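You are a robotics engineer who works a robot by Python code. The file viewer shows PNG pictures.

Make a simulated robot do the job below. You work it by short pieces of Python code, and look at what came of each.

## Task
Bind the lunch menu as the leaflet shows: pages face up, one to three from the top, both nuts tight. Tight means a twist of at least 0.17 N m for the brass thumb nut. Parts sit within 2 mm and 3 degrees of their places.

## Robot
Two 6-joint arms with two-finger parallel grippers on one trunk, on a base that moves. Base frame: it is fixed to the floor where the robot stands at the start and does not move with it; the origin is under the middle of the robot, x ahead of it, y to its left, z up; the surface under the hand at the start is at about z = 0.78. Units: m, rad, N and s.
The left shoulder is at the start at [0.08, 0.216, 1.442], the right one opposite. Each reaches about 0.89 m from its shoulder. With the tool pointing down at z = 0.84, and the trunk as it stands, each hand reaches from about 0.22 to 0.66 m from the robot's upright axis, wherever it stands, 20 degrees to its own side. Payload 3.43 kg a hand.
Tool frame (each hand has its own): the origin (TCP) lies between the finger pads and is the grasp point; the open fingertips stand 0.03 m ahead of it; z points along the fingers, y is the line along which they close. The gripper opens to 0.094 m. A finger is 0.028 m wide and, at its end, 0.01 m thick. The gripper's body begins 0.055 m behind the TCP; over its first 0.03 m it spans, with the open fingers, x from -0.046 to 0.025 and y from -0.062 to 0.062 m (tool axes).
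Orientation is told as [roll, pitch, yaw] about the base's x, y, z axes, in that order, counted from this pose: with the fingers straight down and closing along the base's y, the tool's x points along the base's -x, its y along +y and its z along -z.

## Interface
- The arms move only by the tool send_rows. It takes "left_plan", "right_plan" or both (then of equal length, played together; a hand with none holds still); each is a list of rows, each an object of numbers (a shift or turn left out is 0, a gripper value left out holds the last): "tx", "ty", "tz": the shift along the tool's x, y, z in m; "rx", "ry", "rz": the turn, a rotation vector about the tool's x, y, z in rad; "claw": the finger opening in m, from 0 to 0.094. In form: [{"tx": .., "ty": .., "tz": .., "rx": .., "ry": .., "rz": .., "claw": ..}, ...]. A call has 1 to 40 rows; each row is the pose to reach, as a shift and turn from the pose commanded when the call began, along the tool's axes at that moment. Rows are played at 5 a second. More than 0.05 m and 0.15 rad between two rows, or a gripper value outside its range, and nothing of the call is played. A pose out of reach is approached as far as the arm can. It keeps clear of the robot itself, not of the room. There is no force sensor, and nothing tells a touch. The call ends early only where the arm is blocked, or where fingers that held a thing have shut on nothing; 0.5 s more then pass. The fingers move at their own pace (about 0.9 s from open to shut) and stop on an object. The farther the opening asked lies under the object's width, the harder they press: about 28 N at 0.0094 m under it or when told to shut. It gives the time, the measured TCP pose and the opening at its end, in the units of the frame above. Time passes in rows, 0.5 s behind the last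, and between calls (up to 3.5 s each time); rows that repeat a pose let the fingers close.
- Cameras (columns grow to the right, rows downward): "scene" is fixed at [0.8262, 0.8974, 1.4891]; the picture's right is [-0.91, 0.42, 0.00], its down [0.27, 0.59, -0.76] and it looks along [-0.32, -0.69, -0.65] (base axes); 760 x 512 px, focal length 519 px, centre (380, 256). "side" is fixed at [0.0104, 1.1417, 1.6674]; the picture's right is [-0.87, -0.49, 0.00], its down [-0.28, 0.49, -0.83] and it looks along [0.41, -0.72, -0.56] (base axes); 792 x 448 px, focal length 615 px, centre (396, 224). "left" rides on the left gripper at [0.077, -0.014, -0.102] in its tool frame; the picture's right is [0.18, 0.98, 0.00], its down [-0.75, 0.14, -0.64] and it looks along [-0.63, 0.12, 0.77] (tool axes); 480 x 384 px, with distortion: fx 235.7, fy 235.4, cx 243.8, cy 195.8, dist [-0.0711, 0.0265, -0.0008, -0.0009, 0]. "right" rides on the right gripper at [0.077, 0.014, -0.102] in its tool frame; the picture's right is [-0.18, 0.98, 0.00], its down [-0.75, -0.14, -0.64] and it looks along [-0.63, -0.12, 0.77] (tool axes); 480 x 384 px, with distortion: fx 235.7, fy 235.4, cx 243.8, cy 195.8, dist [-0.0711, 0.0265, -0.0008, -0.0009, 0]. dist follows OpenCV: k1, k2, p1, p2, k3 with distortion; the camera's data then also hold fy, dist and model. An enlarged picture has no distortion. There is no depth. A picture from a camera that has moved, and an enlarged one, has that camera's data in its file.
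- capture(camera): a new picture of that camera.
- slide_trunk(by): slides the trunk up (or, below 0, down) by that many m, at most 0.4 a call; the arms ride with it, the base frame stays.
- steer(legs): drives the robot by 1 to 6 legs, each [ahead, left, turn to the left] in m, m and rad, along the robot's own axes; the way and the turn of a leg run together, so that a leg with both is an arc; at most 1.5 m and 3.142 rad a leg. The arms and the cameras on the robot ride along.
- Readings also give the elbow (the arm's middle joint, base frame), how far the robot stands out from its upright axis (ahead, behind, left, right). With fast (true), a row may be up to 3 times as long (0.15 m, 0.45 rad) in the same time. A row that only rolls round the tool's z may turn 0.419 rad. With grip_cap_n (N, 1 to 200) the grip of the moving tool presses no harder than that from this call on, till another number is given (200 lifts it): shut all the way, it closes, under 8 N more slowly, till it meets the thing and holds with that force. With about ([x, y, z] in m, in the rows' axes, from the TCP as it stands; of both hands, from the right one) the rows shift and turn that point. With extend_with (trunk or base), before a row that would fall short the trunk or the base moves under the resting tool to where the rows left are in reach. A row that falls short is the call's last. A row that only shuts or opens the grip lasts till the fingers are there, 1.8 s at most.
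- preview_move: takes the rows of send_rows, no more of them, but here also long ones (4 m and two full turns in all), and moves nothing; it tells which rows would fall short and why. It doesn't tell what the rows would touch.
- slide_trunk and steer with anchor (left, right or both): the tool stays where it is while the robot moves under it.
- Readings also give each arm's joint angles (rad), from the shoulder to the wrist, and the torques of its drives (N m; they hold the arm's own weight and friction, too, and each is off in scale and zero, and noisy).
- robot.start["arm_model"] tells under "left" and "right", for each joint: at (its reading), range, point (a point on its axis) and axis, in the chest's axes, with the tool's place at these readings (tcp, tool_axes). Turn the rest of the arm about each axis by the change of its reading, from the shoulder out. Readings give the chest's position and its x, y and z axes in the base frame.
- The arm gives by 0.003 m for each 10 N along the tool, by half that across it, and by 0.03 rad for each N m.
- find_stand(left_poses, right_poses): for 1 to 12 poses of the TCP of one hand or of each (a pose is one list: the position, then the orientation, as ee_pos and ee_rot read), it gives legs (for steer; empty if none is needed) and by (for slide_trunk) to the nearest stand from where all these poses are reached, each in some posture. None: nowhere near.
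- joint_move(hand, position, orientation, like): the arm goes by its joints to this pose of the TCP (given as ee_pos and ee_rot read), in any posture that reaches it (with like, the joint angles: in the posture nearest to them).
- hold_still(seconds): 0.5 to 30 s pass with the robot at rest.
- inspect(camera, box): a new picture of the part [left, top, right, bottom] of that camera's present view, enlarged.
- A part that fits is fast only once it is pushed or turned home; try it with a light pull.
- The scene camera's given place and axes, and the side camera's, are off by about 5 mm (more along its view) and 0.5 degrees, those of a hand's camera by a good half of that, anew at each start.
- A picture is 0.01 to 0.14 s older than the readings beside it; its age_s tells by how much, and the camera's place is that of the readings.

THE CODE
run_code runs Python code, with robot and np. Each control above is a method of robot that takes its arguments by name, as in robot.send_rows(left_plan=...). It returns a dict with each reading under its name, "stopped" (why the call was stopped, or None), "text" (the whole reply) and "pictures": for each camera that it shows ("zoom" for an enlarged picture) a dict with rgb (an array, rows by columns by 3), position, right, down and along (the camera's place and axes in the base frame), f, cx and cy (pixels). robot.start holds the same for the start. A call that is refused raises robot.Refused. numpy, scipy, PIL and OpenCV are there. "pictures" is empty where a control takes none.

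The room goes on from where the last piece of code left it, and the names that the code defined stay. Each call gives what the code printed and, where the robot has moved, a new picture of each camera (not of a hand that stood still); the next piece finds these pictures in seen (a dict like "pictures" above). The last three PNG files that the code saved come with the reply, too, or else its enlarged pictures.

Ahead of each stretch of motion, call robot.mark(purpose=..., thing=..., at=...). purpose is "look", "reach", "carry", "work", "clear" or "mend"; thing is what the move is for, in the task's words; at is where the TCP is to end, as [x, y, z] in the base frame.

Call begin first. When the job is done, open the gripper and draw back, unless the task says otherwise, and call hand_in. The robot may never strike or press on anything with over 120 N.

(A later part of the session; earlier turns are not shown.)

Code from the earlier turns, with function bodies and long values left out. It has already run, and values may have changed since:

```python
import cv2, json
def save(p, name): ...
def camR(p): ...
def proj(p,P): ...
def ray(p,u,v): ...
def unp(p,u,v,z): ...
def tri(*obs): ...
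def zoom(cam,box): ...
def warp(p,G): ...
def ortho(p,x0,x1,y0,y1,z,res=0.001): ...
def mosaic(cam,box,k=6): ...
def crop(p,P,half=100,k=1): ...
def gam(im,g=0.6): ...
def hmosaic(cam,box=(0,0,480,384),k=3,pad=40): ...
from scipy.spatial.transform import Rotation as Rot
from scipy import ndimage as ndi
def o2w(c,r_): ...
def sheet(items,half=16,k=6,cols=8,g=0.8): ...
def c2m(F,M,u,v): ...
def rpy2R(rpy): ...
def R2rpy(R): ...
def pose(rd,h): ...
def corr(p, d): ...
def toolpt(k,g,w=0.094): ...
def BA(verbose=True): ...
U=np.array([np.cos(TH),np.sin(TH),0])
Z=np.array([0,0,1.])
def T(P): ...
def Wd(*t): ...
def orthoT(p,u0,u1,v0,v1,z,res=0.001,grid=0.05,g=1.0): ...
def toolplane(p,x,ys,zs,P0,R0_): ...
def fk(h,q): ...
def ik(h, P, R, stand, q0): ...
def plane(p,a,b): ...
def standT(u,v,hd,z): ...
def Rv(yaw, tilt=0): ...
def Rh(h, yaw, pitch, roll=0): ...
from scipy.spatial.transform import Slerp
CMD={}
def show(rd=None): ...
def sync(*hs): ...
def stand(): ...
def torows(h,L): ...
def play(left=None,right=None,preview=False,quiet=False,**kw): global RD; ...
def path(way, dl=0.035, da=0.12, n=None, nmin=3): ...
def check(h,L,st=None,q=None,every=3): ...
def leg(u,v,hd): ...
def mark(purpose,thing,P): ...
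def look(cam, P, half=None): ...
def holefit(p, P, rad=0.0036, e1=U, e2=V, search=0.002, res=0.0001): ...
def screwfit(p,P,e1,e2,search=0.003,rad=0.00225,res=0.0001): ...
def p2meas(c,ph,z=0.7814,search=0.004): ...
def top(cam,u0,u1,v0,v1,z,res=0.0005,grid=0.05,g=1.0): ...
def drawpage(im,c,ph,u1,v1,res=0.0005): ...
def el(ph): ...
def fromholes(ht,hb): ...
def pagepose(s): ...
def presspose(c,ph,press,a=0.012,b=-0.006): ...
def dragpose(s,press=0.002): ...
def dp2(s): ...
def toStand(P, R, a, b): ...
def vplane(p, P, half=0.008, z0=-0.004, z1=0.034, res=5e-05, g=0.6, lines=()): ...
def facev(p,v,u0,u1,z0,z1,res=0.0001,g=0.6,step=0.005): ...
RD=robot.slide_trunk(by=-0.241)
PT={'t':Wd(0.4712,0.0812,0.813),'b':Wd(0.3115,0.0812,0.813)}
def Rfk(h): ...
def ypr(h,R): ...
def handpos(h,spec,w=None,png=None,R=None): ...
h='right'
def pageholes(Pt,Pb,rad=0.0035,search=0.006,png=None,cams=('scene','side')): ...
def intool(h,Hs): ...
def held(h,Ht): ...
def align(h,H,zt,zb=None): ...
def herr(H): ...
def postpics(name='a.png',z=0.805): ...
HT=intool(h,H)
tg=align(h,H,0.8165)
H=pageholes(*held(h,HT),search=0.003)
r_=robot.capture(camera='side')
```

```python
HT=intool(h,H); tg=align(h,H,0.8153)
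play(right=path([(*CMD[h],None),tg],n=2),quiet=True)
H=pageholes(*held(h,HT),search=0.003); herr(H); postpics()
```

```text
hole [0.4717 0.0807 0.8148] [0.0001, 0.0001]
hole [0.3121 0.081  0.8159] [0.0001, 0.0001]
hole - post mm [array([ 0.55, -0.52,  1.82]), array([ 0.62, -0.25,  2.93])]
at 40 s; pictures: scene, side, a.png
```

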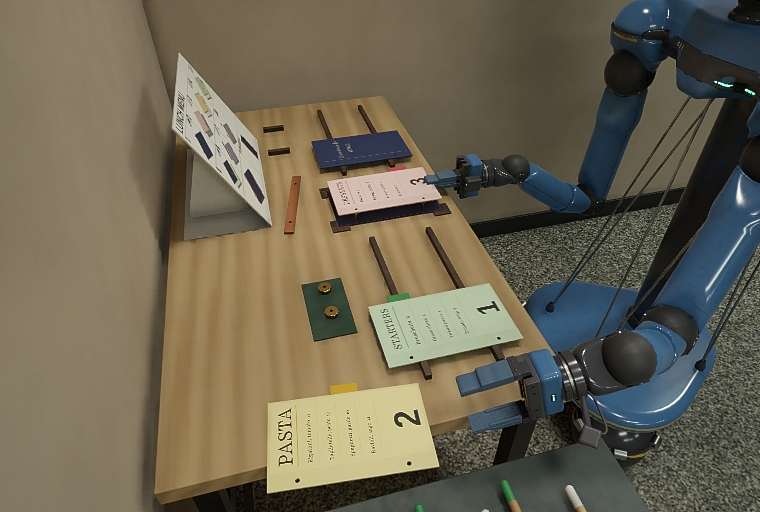

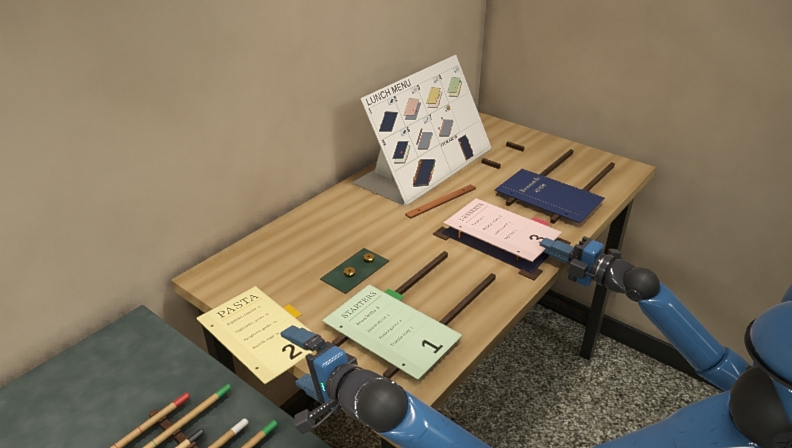

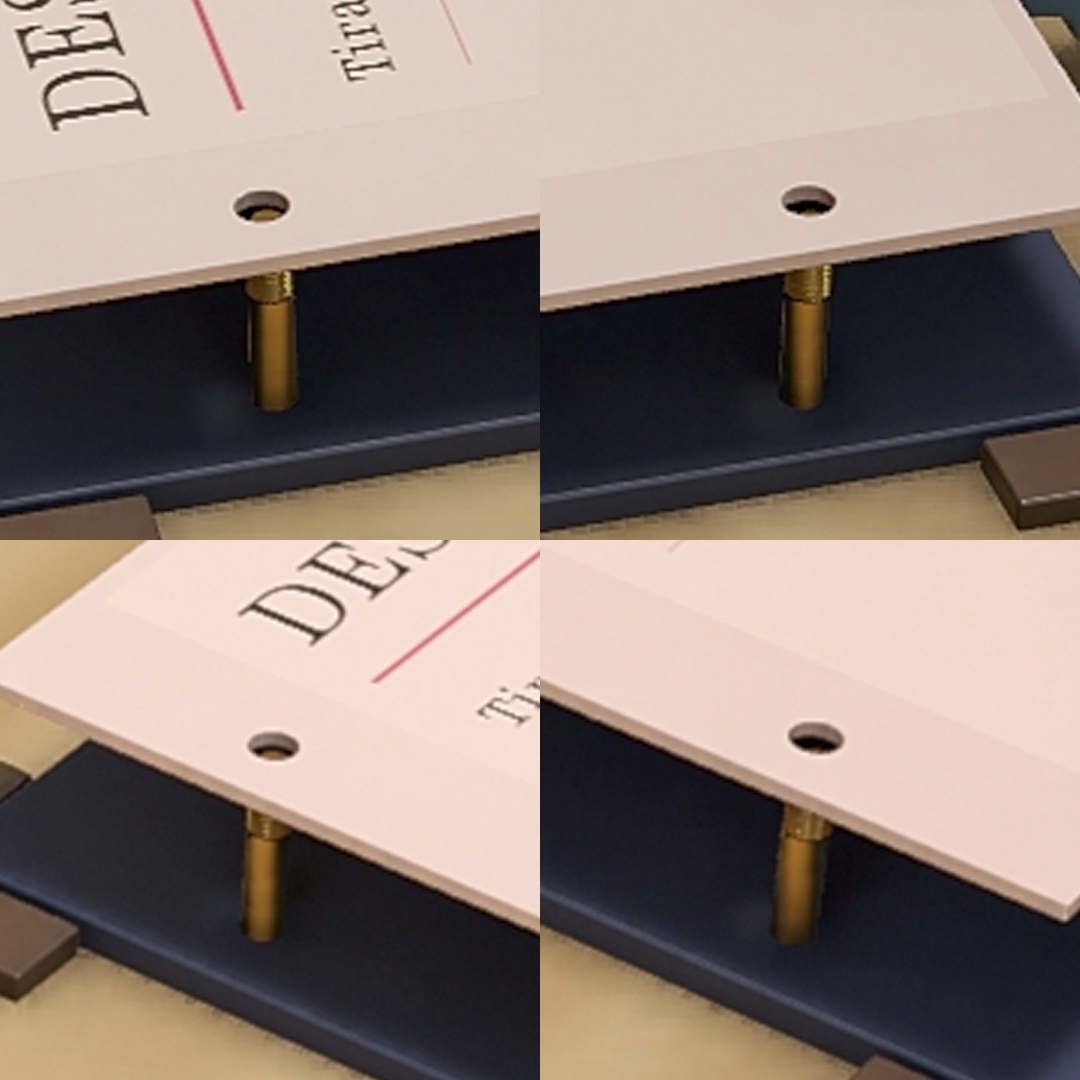

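```python
HT=intool(h,H)
play(right=[align(h,H,zt,zb) for zt,zb in ((0.8138,0.8146),(0.812,0.8128),(0.8095,0.8105),(0.806,0.808))])
postpics()
```

```text
t 40.7 stopped: None | base [-0.3131  0.1961] 0.34 chest z 1.0205
left T[0.4174 0.6486 0.8626] w 0.0941 q [ 0.51  0.65  0.    1.58  0.68 -1.1  -2.11] tq [-0.28 16.86 -0.37  8.36  0.71  0.67  0.01] dP [ 1.4 -1.4 -1.8] dR [0. 0. 0.]
right T[0.2552 0.0194 0.8068] w 0.0013 q [-0.13 -0.09  0.    2.27 -0.25 -0.64 -1.36] tq [-1.35  9.83 -0.96  7.91  0.04  1.65 -0.01] dP [-0.4 -0.9 -0.9] dR [ 3.1  3.4 -4.8]
at 41 s; pictures: scene, right, side, a.png
```

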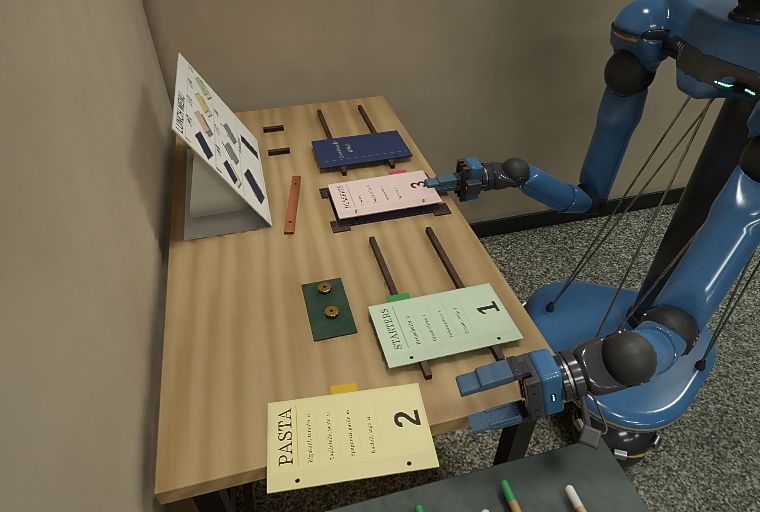

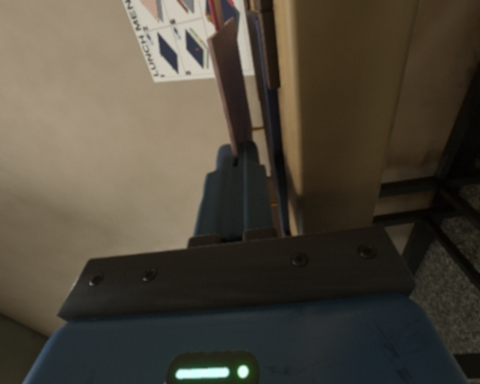

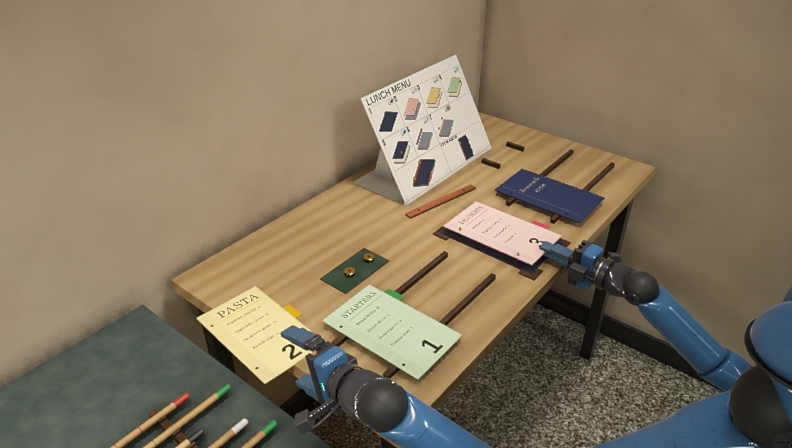

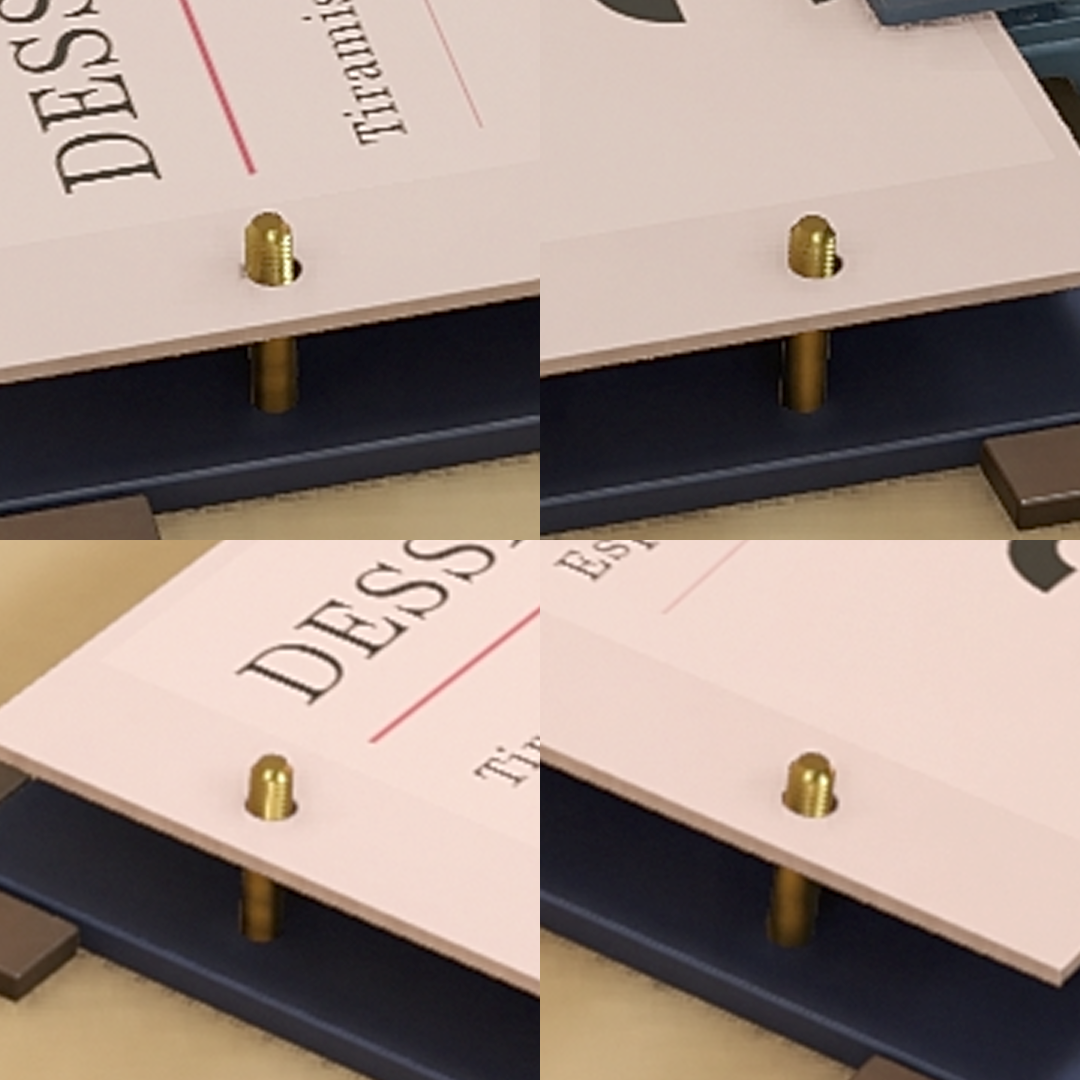

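```python
def release(h,HT,ztop,th=0.002,w=0.013,back=0.03):
    Hn=held(h,HT); zb=ztop+0.0161+th/2; zt=ztop+0.006+th
    a=Hn[0][2];b=Hn[1][2]
    L=[align(h,Hn,a+(zt-a)*k,b+(zb-b)*k) for k in (0.3,0.7,1.0)]
    play(**{h:L},quiet=True)
    P,R,_=L[-1]; mark('clear',THING,P-back*U)
    play(**{h:[(P,R,w)]+[(P-d*U,R,None) for d in (0.003,0.009,0.016,0.023,back)]})
THING='page 3'
release(h,HT,0.7854)
postpics(z=0.795)
```

```text
t 43.5 stopped: None | base [-0.3132  0.1961] 0.34 chest z 1.0205
left T[0.4173 0.6488 0.8626] w 0.0941 q [ 0.51  0.65  0.    1.58  0.68 -1.1  -2.11] tq [-0.48 17.53 -0.34  8.85  0.83  0.81  0.14] dP [ 1.4 -1.2 -1.8] dR [0. 0. 0.]
right T[0.2259 0.0185 0.8026] w 0.0126 q [-0.14 -0.16  0.    2.36 -0.23 -0.7  -1.38] tq [-1.47  6.96 -0.58  7.87 -0.2   1.69  0.11] dP [ 0.1 -1.8 -2.1] dR [-2.7 -0.9  1.2]
at 43 s; pictures: scene, right, side, a.png
```

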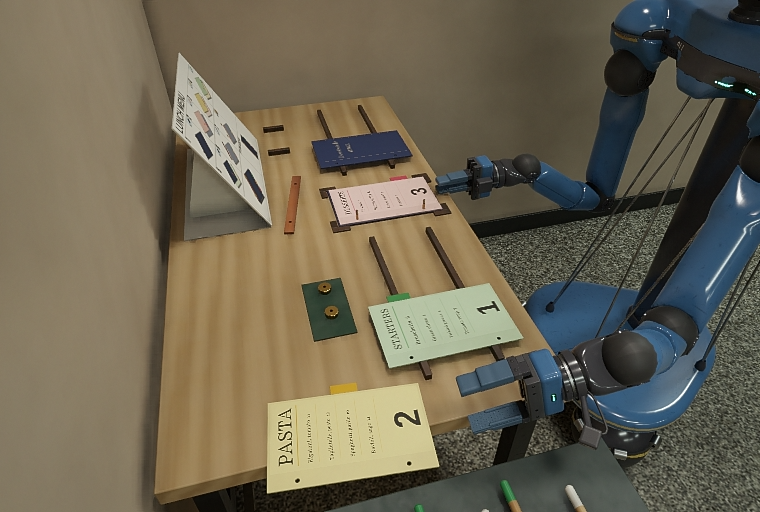

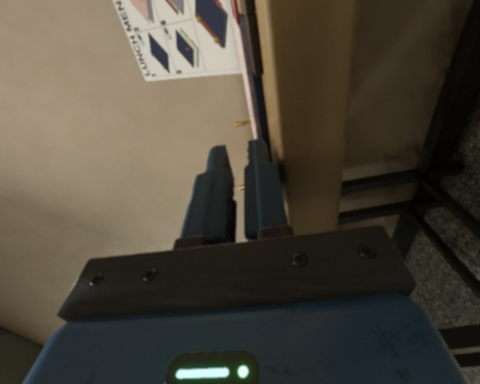

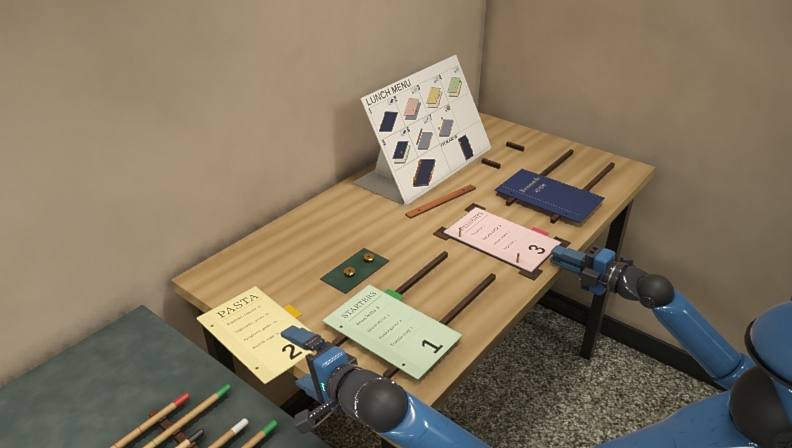

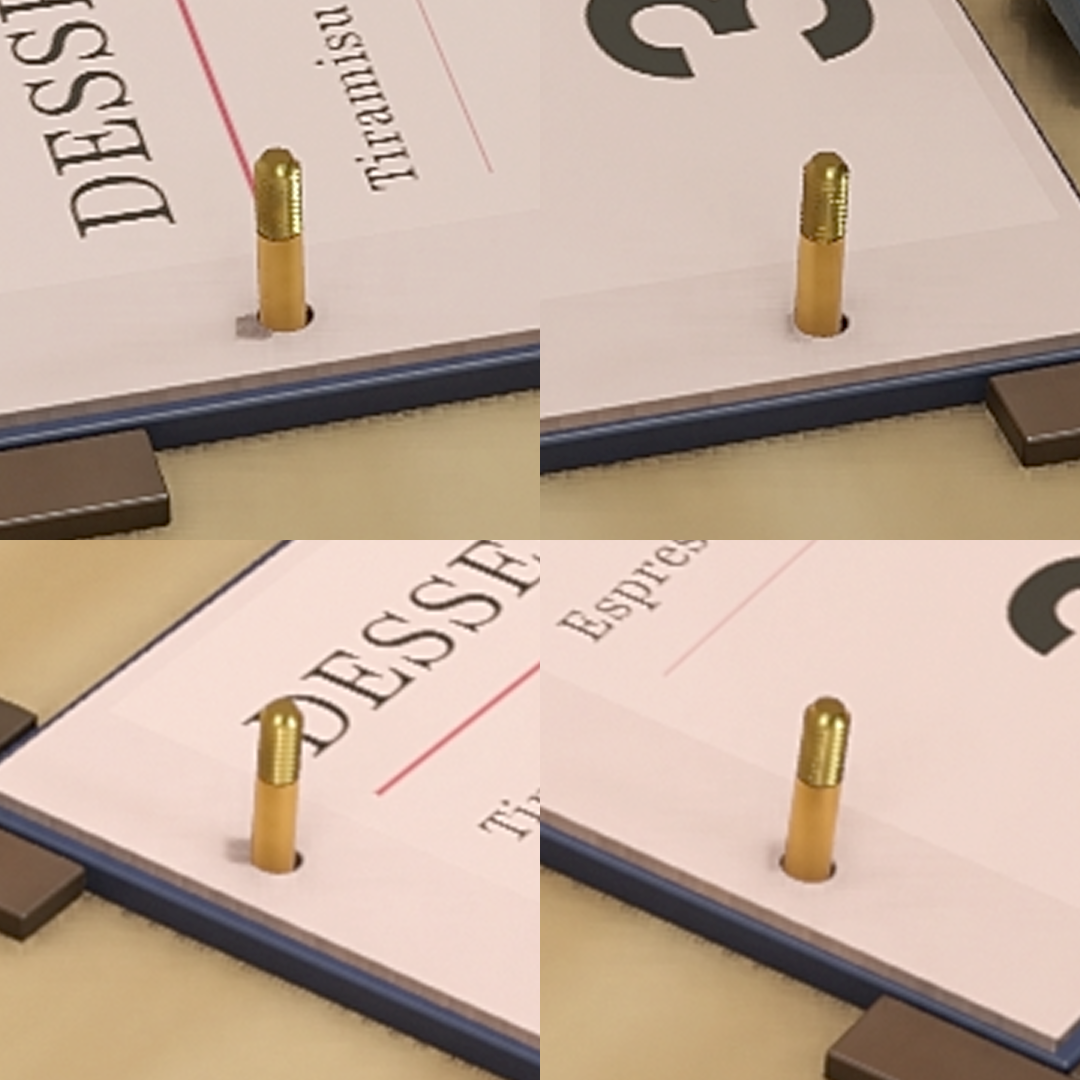

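```python
def postfit(k,z0=0.8035,z1=0.810,png=None):
    A=[];b=[];ims=[];P=PT[k].copy()
    for cam in ('scene','side'):
        p=look(cam,P); d=P-p['position']; d[2]=0; d/=np.linalg.norm(d); rt=np.cross(d,Z); res=0.00005
        a=np.arange(-0.008,0.008+1e-9,res); zs=np.arange(z0,z1,0.0002)-P[2]
        im=warp(p,P+a[None,:,None]*rt+zs[:,None,None]*Z).astype(float).mean(0)
        pr=np.log(im[:,0]+im[:,1]+30)-np.log(2*im[:,2]+30)
        dc=np.linalg.norm(ndi.gaussian_filter1d(im,2,axis=0,order=1),axis=1); g=ndi.gaussian_filter1d(pr,2,order=1)
        best=max(((np.sqrt(max(g[i-w_],0)*max(-g[i+w_],0))*np.sqrt(dc[i-w_]*dc[i+w_]),i,w_) for i in range(80,241) for w_ in range(54,66)))
        A.append(rt[:2]); b.append(a[best[1]]); ims.append(p)
    P[:2]+=np.linalg.solve(np.array(A),b); return P,[vplane(p,np.r_[P[:2],0.7854],res=0.0001)[0] for p in ims]
def posts(png='c.png',**kw):
    ims=[]
    for k in 'tb': PT[k],i=postfit(k,**kw); ims+=i
    print('posts',T(PT['t']),T(PT['b']),np.linalg.norm(PT['t']-PT['b']).round(4)); save(cv2.resize(np.hstack(ims),None,fx=1.5,fy=1.5),png)
posts()
H=pageholes(Wd(0.690,0.6525,0.7815),Wd(0.5313,0.669,0.7815))
c2,ph2=fromholes(T(H[0]),T(H[1])); print(c2,ph2)
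SPL={'scene':['sm','sp','b1','b2'],'side':['sm','sp','b1','b2']}
Pm=handpos('left',SPL); print(ypr('left',pose(RD,'left')[1]),ypr('left',Rfk('left')[1]))
CMD['left']=(Pm+[0,0,0.001],pose(RD,'left')[1])
e,l=el(ph2); Ep=c2-0.1217*e+0.034*l
Rg=Rh('left',ph2,11); Pg=Wd(*Ep,0.7775)-Rg@np.array([0,-0.047,0.009]); print(T(Pg))
e3_=Wd(*e,0)
LL=path([(*CMD['left'],None),(Pg-0.036*e3_+[0,0,0.002],Rh('left',ph2,12),None),(Pg-0.02*e3_,Rg,None),(Pg,Rg,None)],n=10)
P,R=CMD['right']
LR=path([(P,R,None),(P+Wd(-0.008,-0.02,0.012),Rh('right',0,5),None),(Wd(0.220,-0.2205,0.813),Rh('right',0,10),None)],n=10)
check('left',LL)
mark('reach','page 2',Pg)
play(left=LL,right=LR)
Pm=handpos('left',SPL)
save(gam(look('side',Pg,80)['rgb'],0.8),'a.png'); save(gam(look('scene',Pg,110)['rgb'],0.8),'b.png')
```

```text
posts [0.4701 0.082  0.813 ] [0.3105 0.0821 0.813 ] 0.1596
hole [0.6899 0.652  0.7816] [0.0, 0.0]
hole [0.5312 0.669  0.7816] [0.0, 0.0]
[0.6041 0.5995] -6.095966305478617
left seen - read [-2.77 -0.1  -0.45] ['scsm', 'scsp', 'scb1', 'scb2', 'sism', 'sisp', 'sib1', 'sib2'] res [ 0.4  0.3  0.6  0.6 -0.3  0.4 -0.3  0.1 -0.1 -1.2  0.9 -1.2  0.2  0.2  0.   0. ] T [0.4146 0.6487 0.8621]
[-6.12 15.8   0.12] [-6.1  15.82  0.12]
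[0.4868 0.6462 0.8254]
0 [ 0.51  0.64  0.    1.58  0.69 -1.09 -2.12] 0.0 tcp [0.416 0.649 0.86 ] elb [-0.02   0.534  0.753] wr [0.22  0.67  0.915]
3 [ 0.5   0.64  0.    1.46  0.74 -0.96 -2.21] 0.0 tcp [0.436 0.65  0.834] elb [-0.019  0.531  0.753] wr [0.238 0.671 0.882]
6 [ 0.47  0.69  0.    1.32  0.8  -0.85 -2.3 ] 0.0 tcp [0.465 0.649 0.825] elb [-0.005  0.531  0.765] wr [0.265 0.67  0.865]
9 [ 0.45  0.74  0.    1.21  0.82 -0.8  -2.33] 0.0 tcp [0.487 0.646 0.825] elb [0.01  0.532 0.779] wr [0.287 0.668 0.864]
max joint step 0.052
t 46.3 stopped: None | base [-0.3131  0.1961] 0.34 chest z 1.0205
left T[0.4899 0.6481 0.8264] w 0.0941 q [ 0.45  0.75  0.    1.21  0.82 -0.79 -2.33] tq [-0.19 19.18 -0.65  9.64  0.81  0.6   0.16] dP [3.1 1.8 1. ] dR [ 0.9 -1.3  1. ]
right T[ 0.2204 -0.2214  0.8112] w 0.0126 q [ 0.69  0.08  0.    2.23  0.77 -1.1  -2.13] tq [-1.15 11.55 -0.95  7.29  0.29  1.37  0.09] dP [ 0.4 -0.9 -1.8] dR [ 0.   0.3 -0.9]
left seen - read [-2.25 -1.46 -1.74] ['scsm', 'scsp', 'scb1', 'scb2', 'sism', 'sisp', 'sib1'] res [ 0.6  0.1  0.6 -0.1 -0.4  0.7 -0.4  0.5  0.1 -1.   0.2 -1.5  0.5  0.4] T [0.4876 0.6466 0.8247]
at 46 s; pictures: scene, right, left, side, c.png, a.png, b.png
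```

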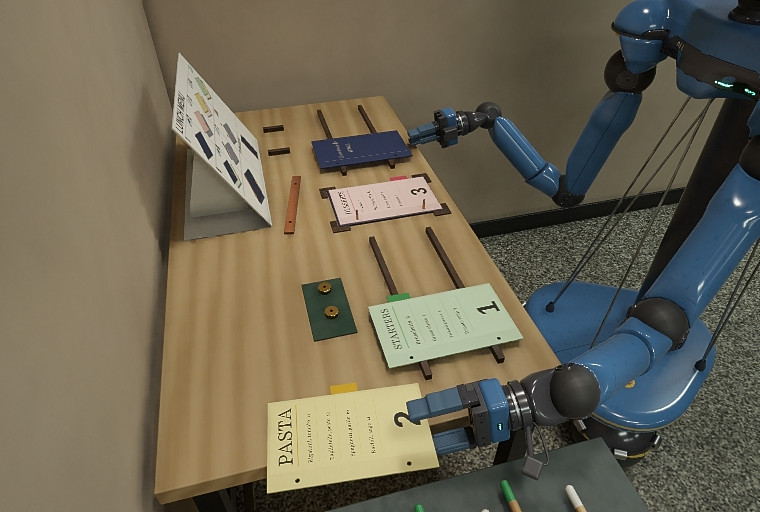

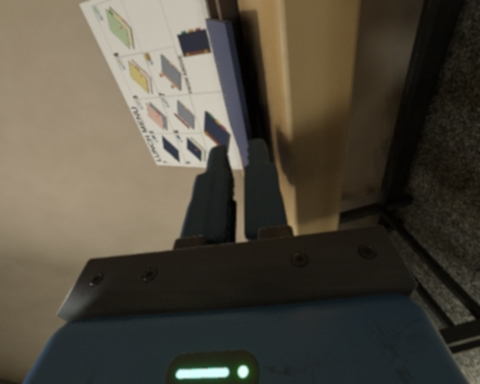

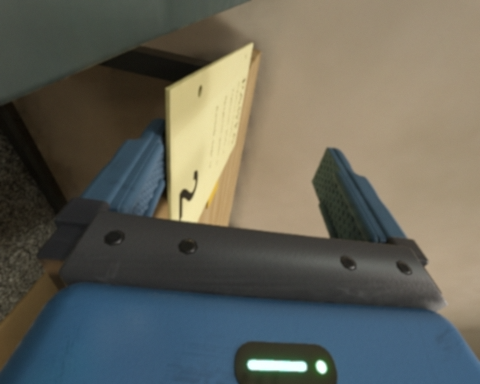

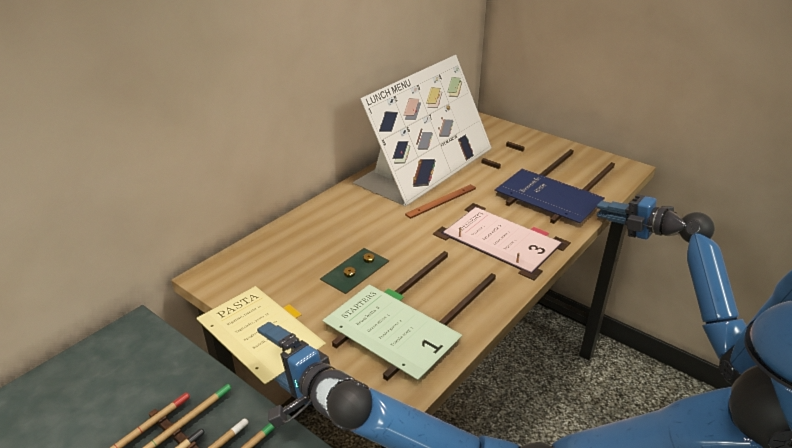

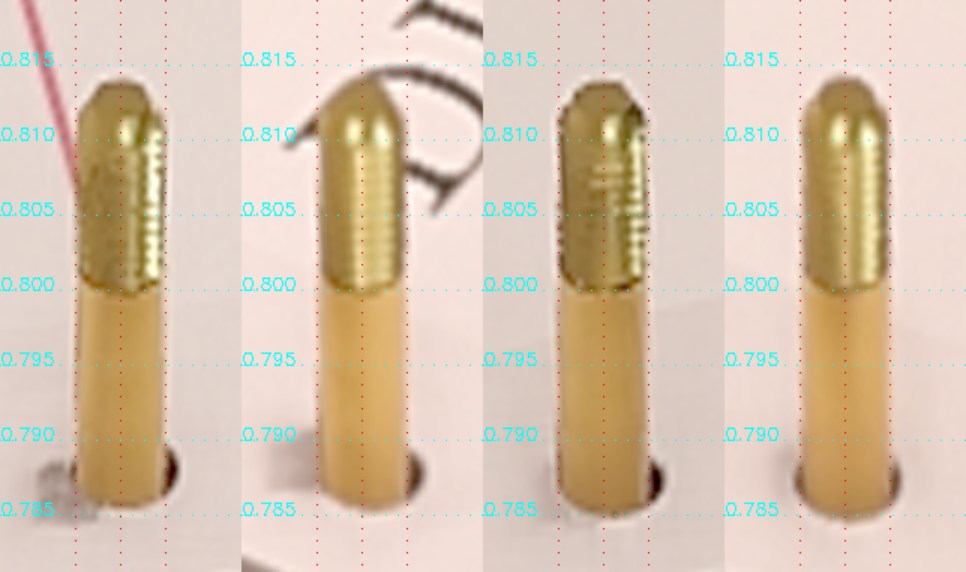

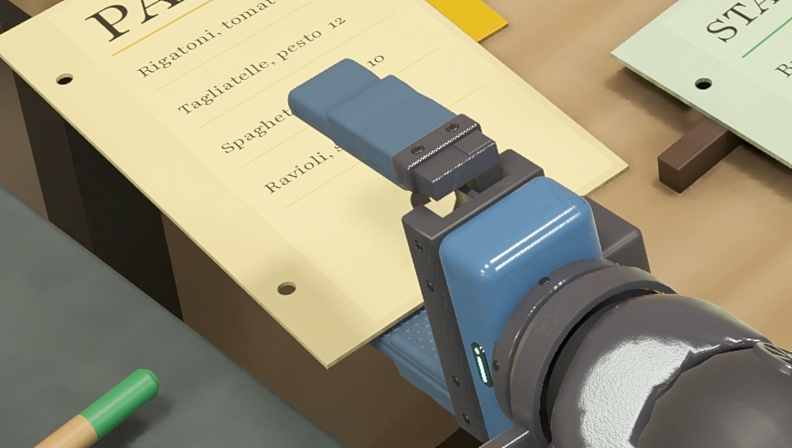

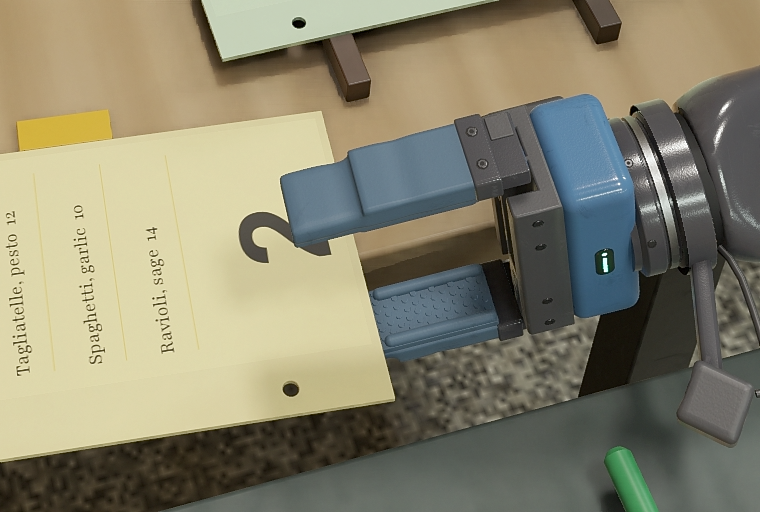

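```python
h='left'; THING='page 2'
ws=[0.084,0.07,0.055,0.04,0.025,0.013]
L=[(Pg+[0,0,0.004*(i+1)/6]-0.002*(i+1)/6*e3_,Rg,w) for i,w in enumerate(ws)]; L.append((L[-1][0],Rg,0.0))
play(left=L)
H=pageholes(H[0]+0.003*e3_+[0,0,0.008],H[1]+0.006*e3_+[0,0,0.038],search=0.008,png='c.png')
save(gam(look('scene',Pg,80)['rgb'],0.8),'b.png')
```

```text
t 49.5 stopped: None | base [-0.3131  0.1961] 0.34 chest z 1.0205
left T[0.4862 0.646  0.8297] w 0.0016 q [ 0.44  0.74  0.    1.23  0.8  -0.81 -2.3 ] tq [-0.46 19.6  -0.14  9.68  0.82  0.73  0.04] dP [ 1.4 -0.4  0.3] dR [-0.9  0.9  2. ]
right T[ 0.2204 -0.2214  0.8112] w 0.0126 q [ 0.69  0.08  0.    2.23  0.77 -1.1  -2.13] tq [-0.85 11.86 -0.4   6.9   0.43  1.34  0.04] dP [ 0.4 -0.9 -1.8] dR [ 0.   0.3 -0.9]
hole [0.6939 0.651  0.7904] [0.0001, 0.0001]
hole [0.5382 0.6667 0.8211] [0.0001, 0.0001]
at 50 s; pictures: scene, left, side, b.png
```

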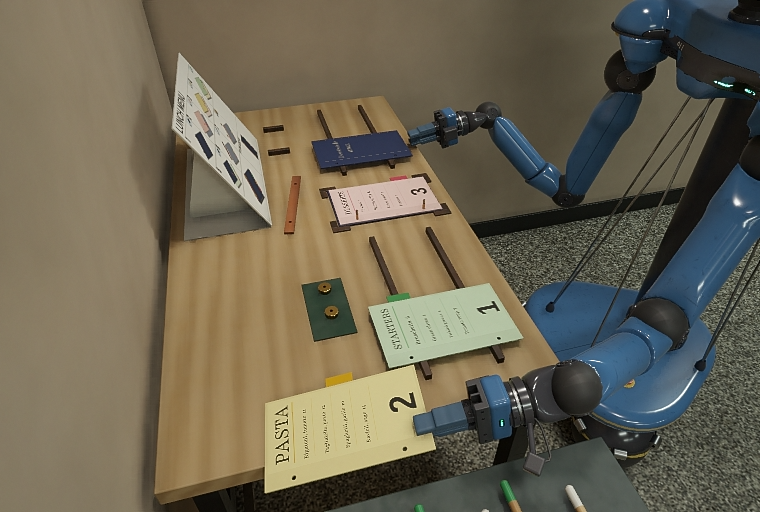

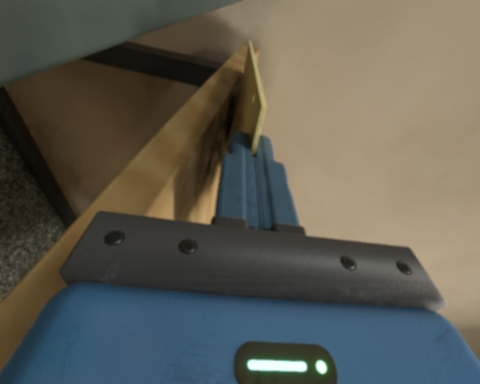

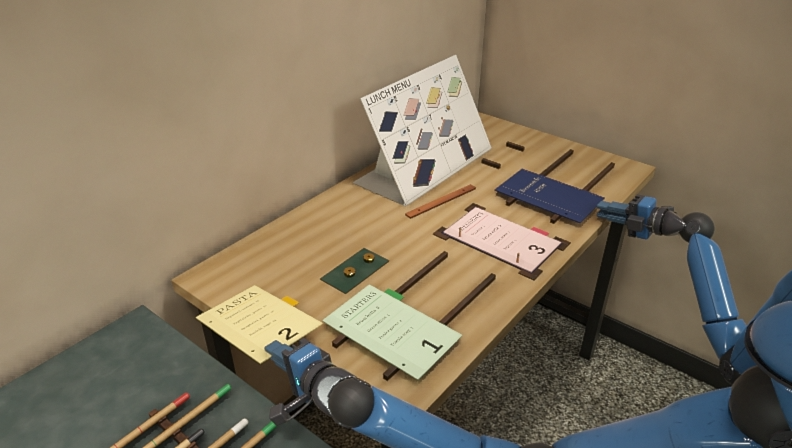

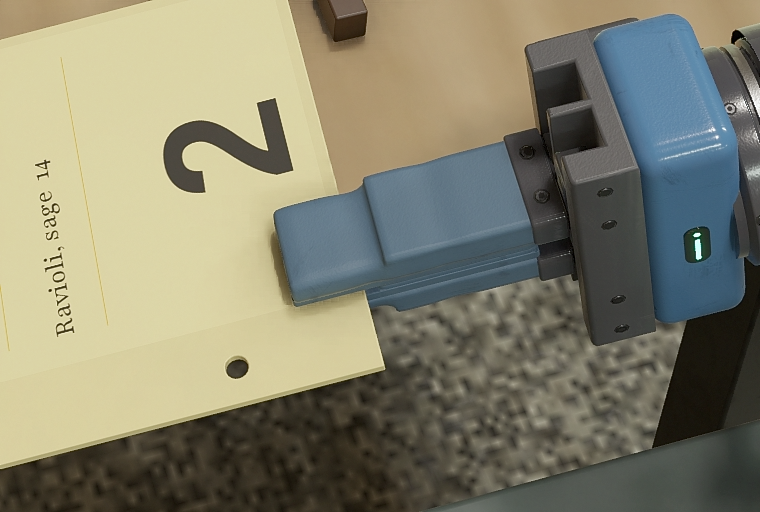

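```python
def soft(L): # gentler arrival: split the last step
    (P0,R0,_),(P1,R1,w)=L[-2],L[-1]
    return L[:-1]+[(P0+0.8*(P1-P0),Slerp([0,1],Rot.from_matrix([R0,R1]))(0.8).as_matrix(),w),L[-1]]
HT=intool(h,H); P,R=CMD[h]
CMD[h]=(P,Rh(h,0,0)); tg=align(h,held(h,HT),0.820); CMD[h]=(P,R); print(T(tg[0]),ypr(h,tg[1]))
L=soft(path([(P,R,None),(Wd(0.45,0.635,0.866),Rh(h,-5,5),None),(Wd(0.305,0.47,0.868),Rh(h,-1,0),None),(Wd(0.258,0.2,0.838),tg[1],None),tg],dl=0.04))
check(h,L); play(left=L,preview=True)
mark('carry','page 2',tg[0]-[0,0,0.013])
play(left=L)
H=pageholes(*held(h,HT)); herr(H); postpics()
```

```text
[0.2588 0.0566 0.8183] [-0.39 -0.09  0.  ]
0 [ 0.45  0.72  0.    1.28  0.8  -0.82 -2.3 ] 0.0 tcp [0.478 0.645 0.838] elb [0.005 0.531 0.774] wr [0.277 0.666 0.873]
3 [ 0.44  0.49  0.    1.73  0.7  -0.85 -2.11] 0.0 tcp [0.403 0.603 0.867] elb [-0.051  0.499  0.718] wr [0.198 0.617 0.88 ]
6 [ 0.27  0.22  0.    2.13  0.41 -0.84 -1.86] 0.0 tcp [0.323 0.505 0.868] elb [-0.125  0.443  0.675] wr [0.118 0.511 0.871]
9 [-0.03  0.08  0.    2.29 -0.01 -0.8  -1.57] 0.0 tcp [0.284 0.403 0.864] elb [-0.169  0.411  0.662] wr [0.079 0.406 0.864]
12 [-0.4   0.06  0.    2.25 -0.54 -0.82 -1.18] 0.0 tcp [0.264 0.287 0.85 ] elb [-0.179  0.389  0.661] wr [0.059 0.289 0.85 ]
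15 [-0.7   0.17  0.    2.05 -0.94 -0.91 -0.88] 0.0 tcp [0.257 0.171 0.834] elb [-0.159  0.348  0.67 ] wr [0.052 0.172 0.834]
18 [-0.88  0.34  0.    1.76 -1.17 -0.98 -0.65] 0.0 tcp [0.258 0.066 0.82 ] elb [-0.135  0.292  0.692] wr [0.053 0.067 0.819]
20 [-0.89  0.36  0.    1.72 -1.19 -0.98 -0.63] 0.0 tcp [0.259 0.057 0.818] elb [-0.132  0.287  0.694] wr [0.054 0.058 0.818]
max joint step 0.183
every row is in reach
t 54.0 stopped: None | base [-0.3131  0.1961] 0.34 chest z 1.0205
left T[0.2596 0.0541 0.8186] w 0.0016 q [-0.9   0.36  0.    1.72 -1.19 -0.98 -0.63] tq [ 0.05 14.15 -0.78  9.67 -1.03  0.75  0.09] dP [ 0.8 -2.6  0.3] dR [-0.   0.3  0.4]
right T[ 0.2204 -0.2215  0.8111] w 0.0126 q [ 0.69  0.08  0.    2.23  0.77 -1.1  -2.13] tq [-0.62 12.23 -0.44  6.5   0.42  1.36  0.04] dP [ 0.4 -1.  -1.9] dR [ 0.   0.3 -0.9]
hole [0.4693 0.0825 0.8194] [0.0, 0.0]
hole [0.3098 0.0831 0.8195] [0.0, 0.0]
hole - post mm [array([-0.82,  0.52,  6.38]), array([-0.73,  1.03,  6.49])]
at 54 s; pictures: scene, left, side, a.png
```

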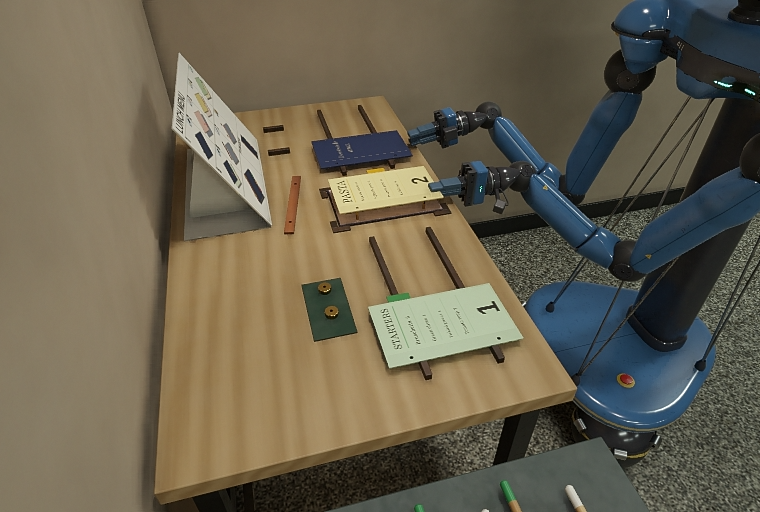

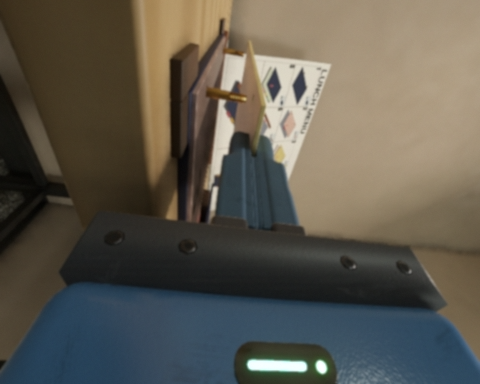

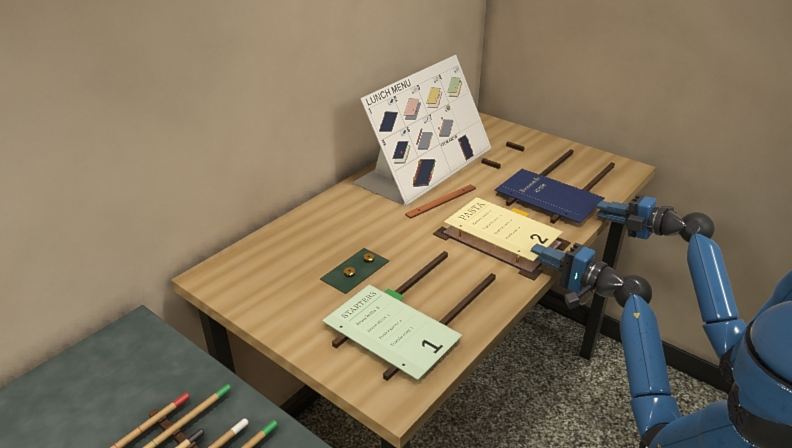

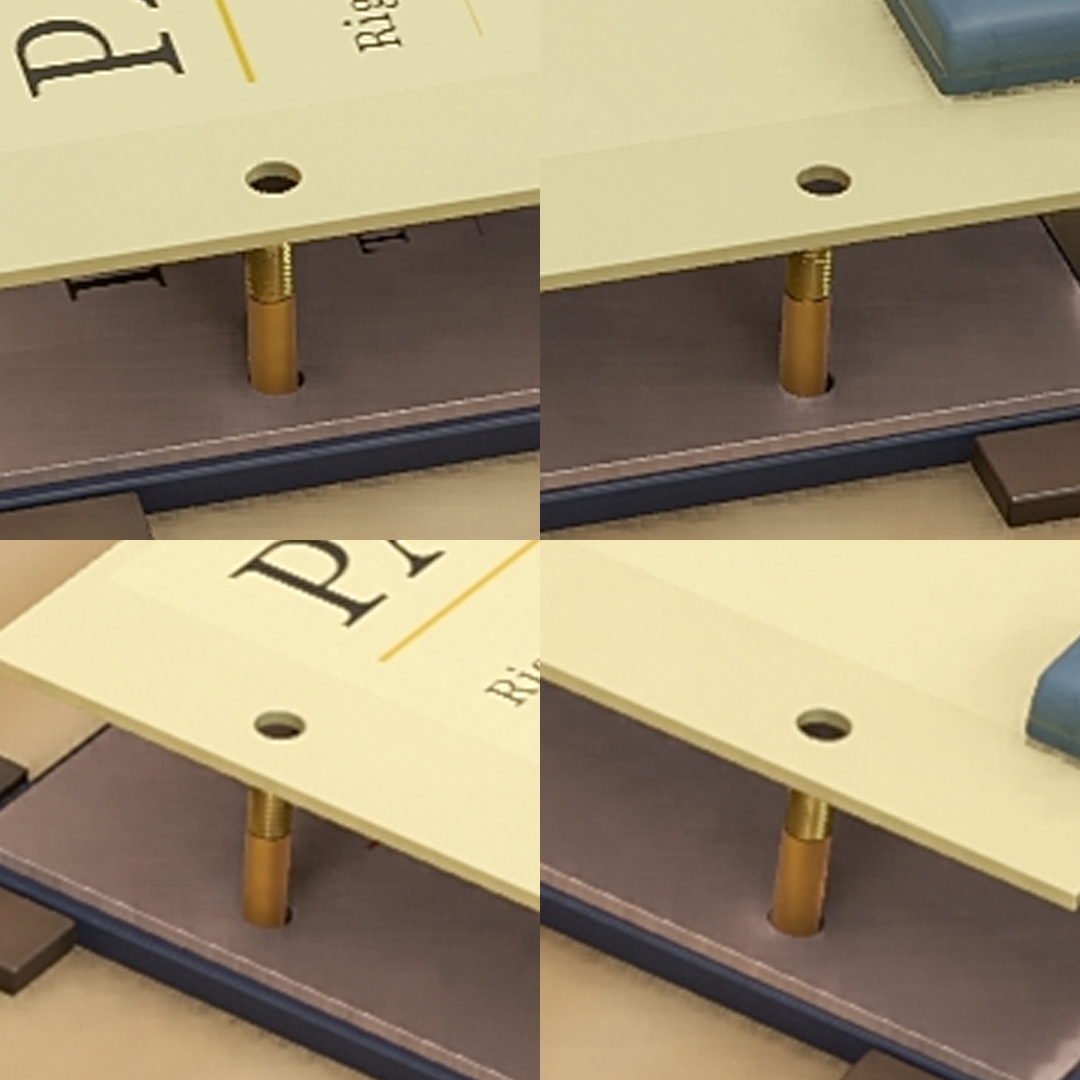

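```python
H=pageholes(*held(h,HT),search=0.003); herr(H)
HT=intool(h,H); tg=align(h,H,0.816)
play(left=path([(*CMD[h],None),tg],n=2),quiet=True)
H=pageholes(*held(h,HT),search=0.003); herr(H); postpics()
```

```text
hole [0.4693 0.0825 0.8194] [0.0, 0.0]
hole [0.3098 0.0831 0.8195] [0.0, 0.0]
hole - post mm [array([-0.82,  0.51,  6.38]), array([-0.73,  1.03,  6.49])]
hole [0.4705 0.0813 0.8151] [0.0, 0.0]
hole [0.311  0.0817 0.815 ] [0.0, 0.0]
hole - post mm [array([ 0.41, -0.71,  2.1 ]), array([ 0.53, -0.34,  1.98])]
at 55 s; pictures: scene, left, side, a.png
```

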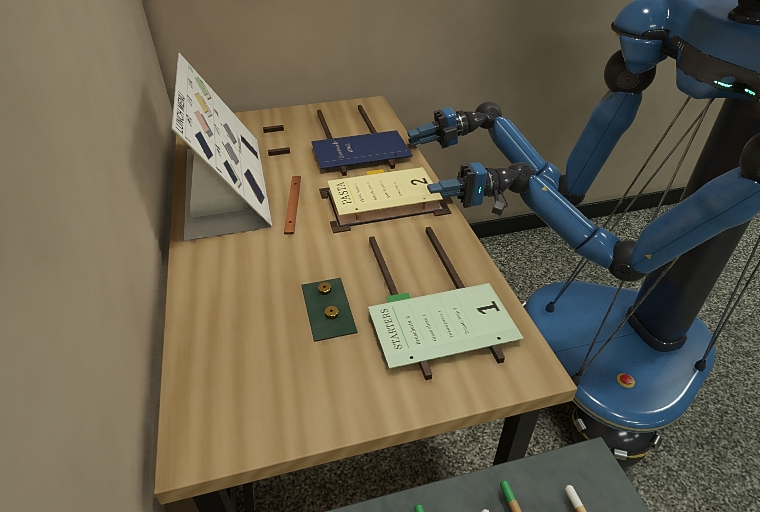

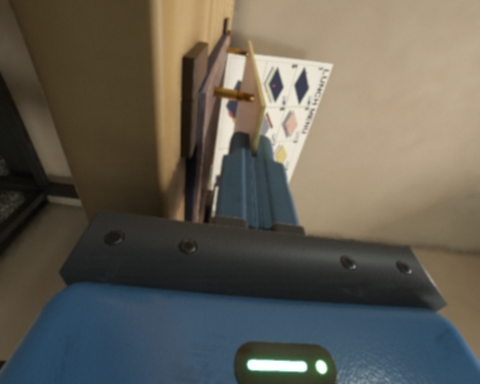

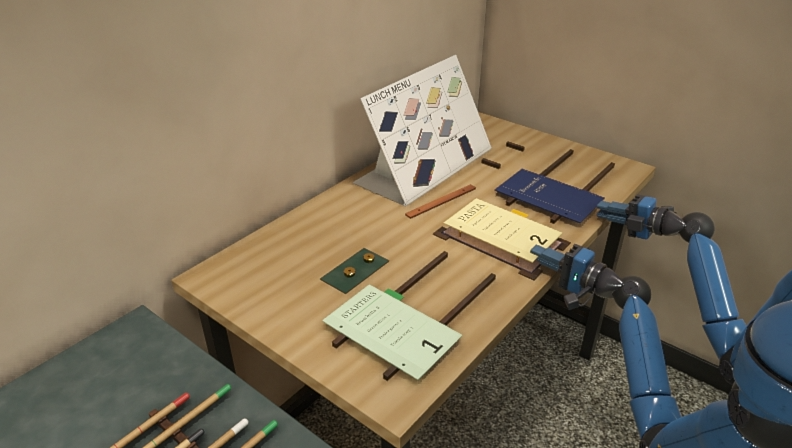

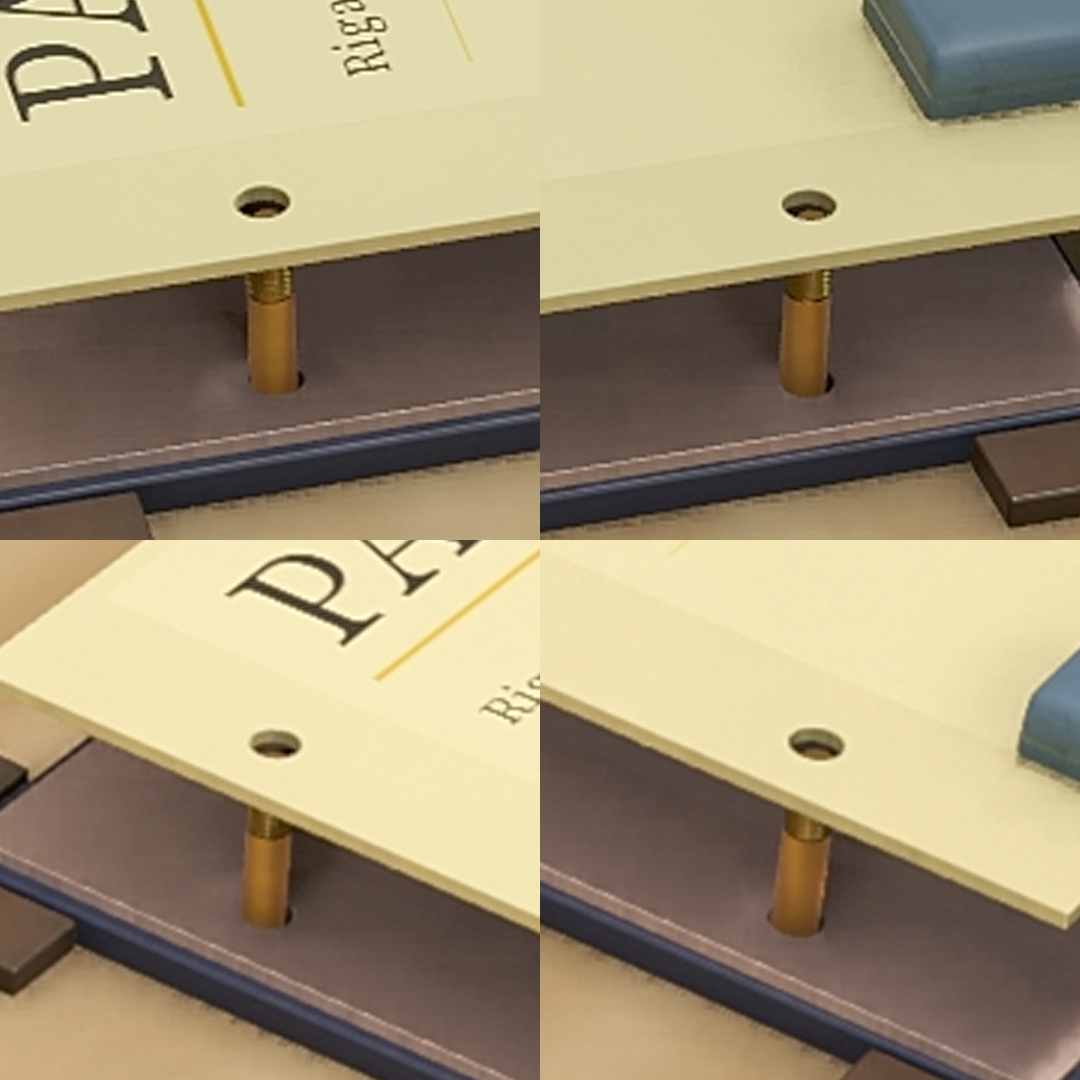

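```python
def part(H,g=0.6): return [np.r_[PT[k][:2]+g*(a[:2]-PT[k][:2]),a[2]] for a,k in zip(H,'tb')]
H=part(H); HT=intool(h,H)
play(left=[align(h,H,zt,zb) for zt,zb in ((0.8138,0.814),(0.812,0.8125),(0.809,0.810),(0.805,0.8075))])
postpics()
```

```text
t 55.9 stopped: None | base [-0.3132  0.1961] 0.34 chest z 1.0205
left T[0.2604 0.0541 0.8086] w 0.0016 q [-0.9   0.37  0.    1.69 -1.2  -0.99 -0.6 ] tq [-0.3  15.   -0.6   9.03 -1.    0.63  0.07] dP [ 1.  -1.5  0.4] dR [-2.  -1.4  0.8]
right T[ 0.2203 -0.2215  0.8112] w 0.0126 q [ 0.69  0.08  0.    2.23  0.77 -1.1  -2.13] tq [-0.48 12.5  -0.42  6.64  0.37  1.33  0.02] dP [ 0.3 -1.  -1.8] dR [ 0.   0.3 -0.9]
at 56 s; pictures: scene, left, side, a.png
```

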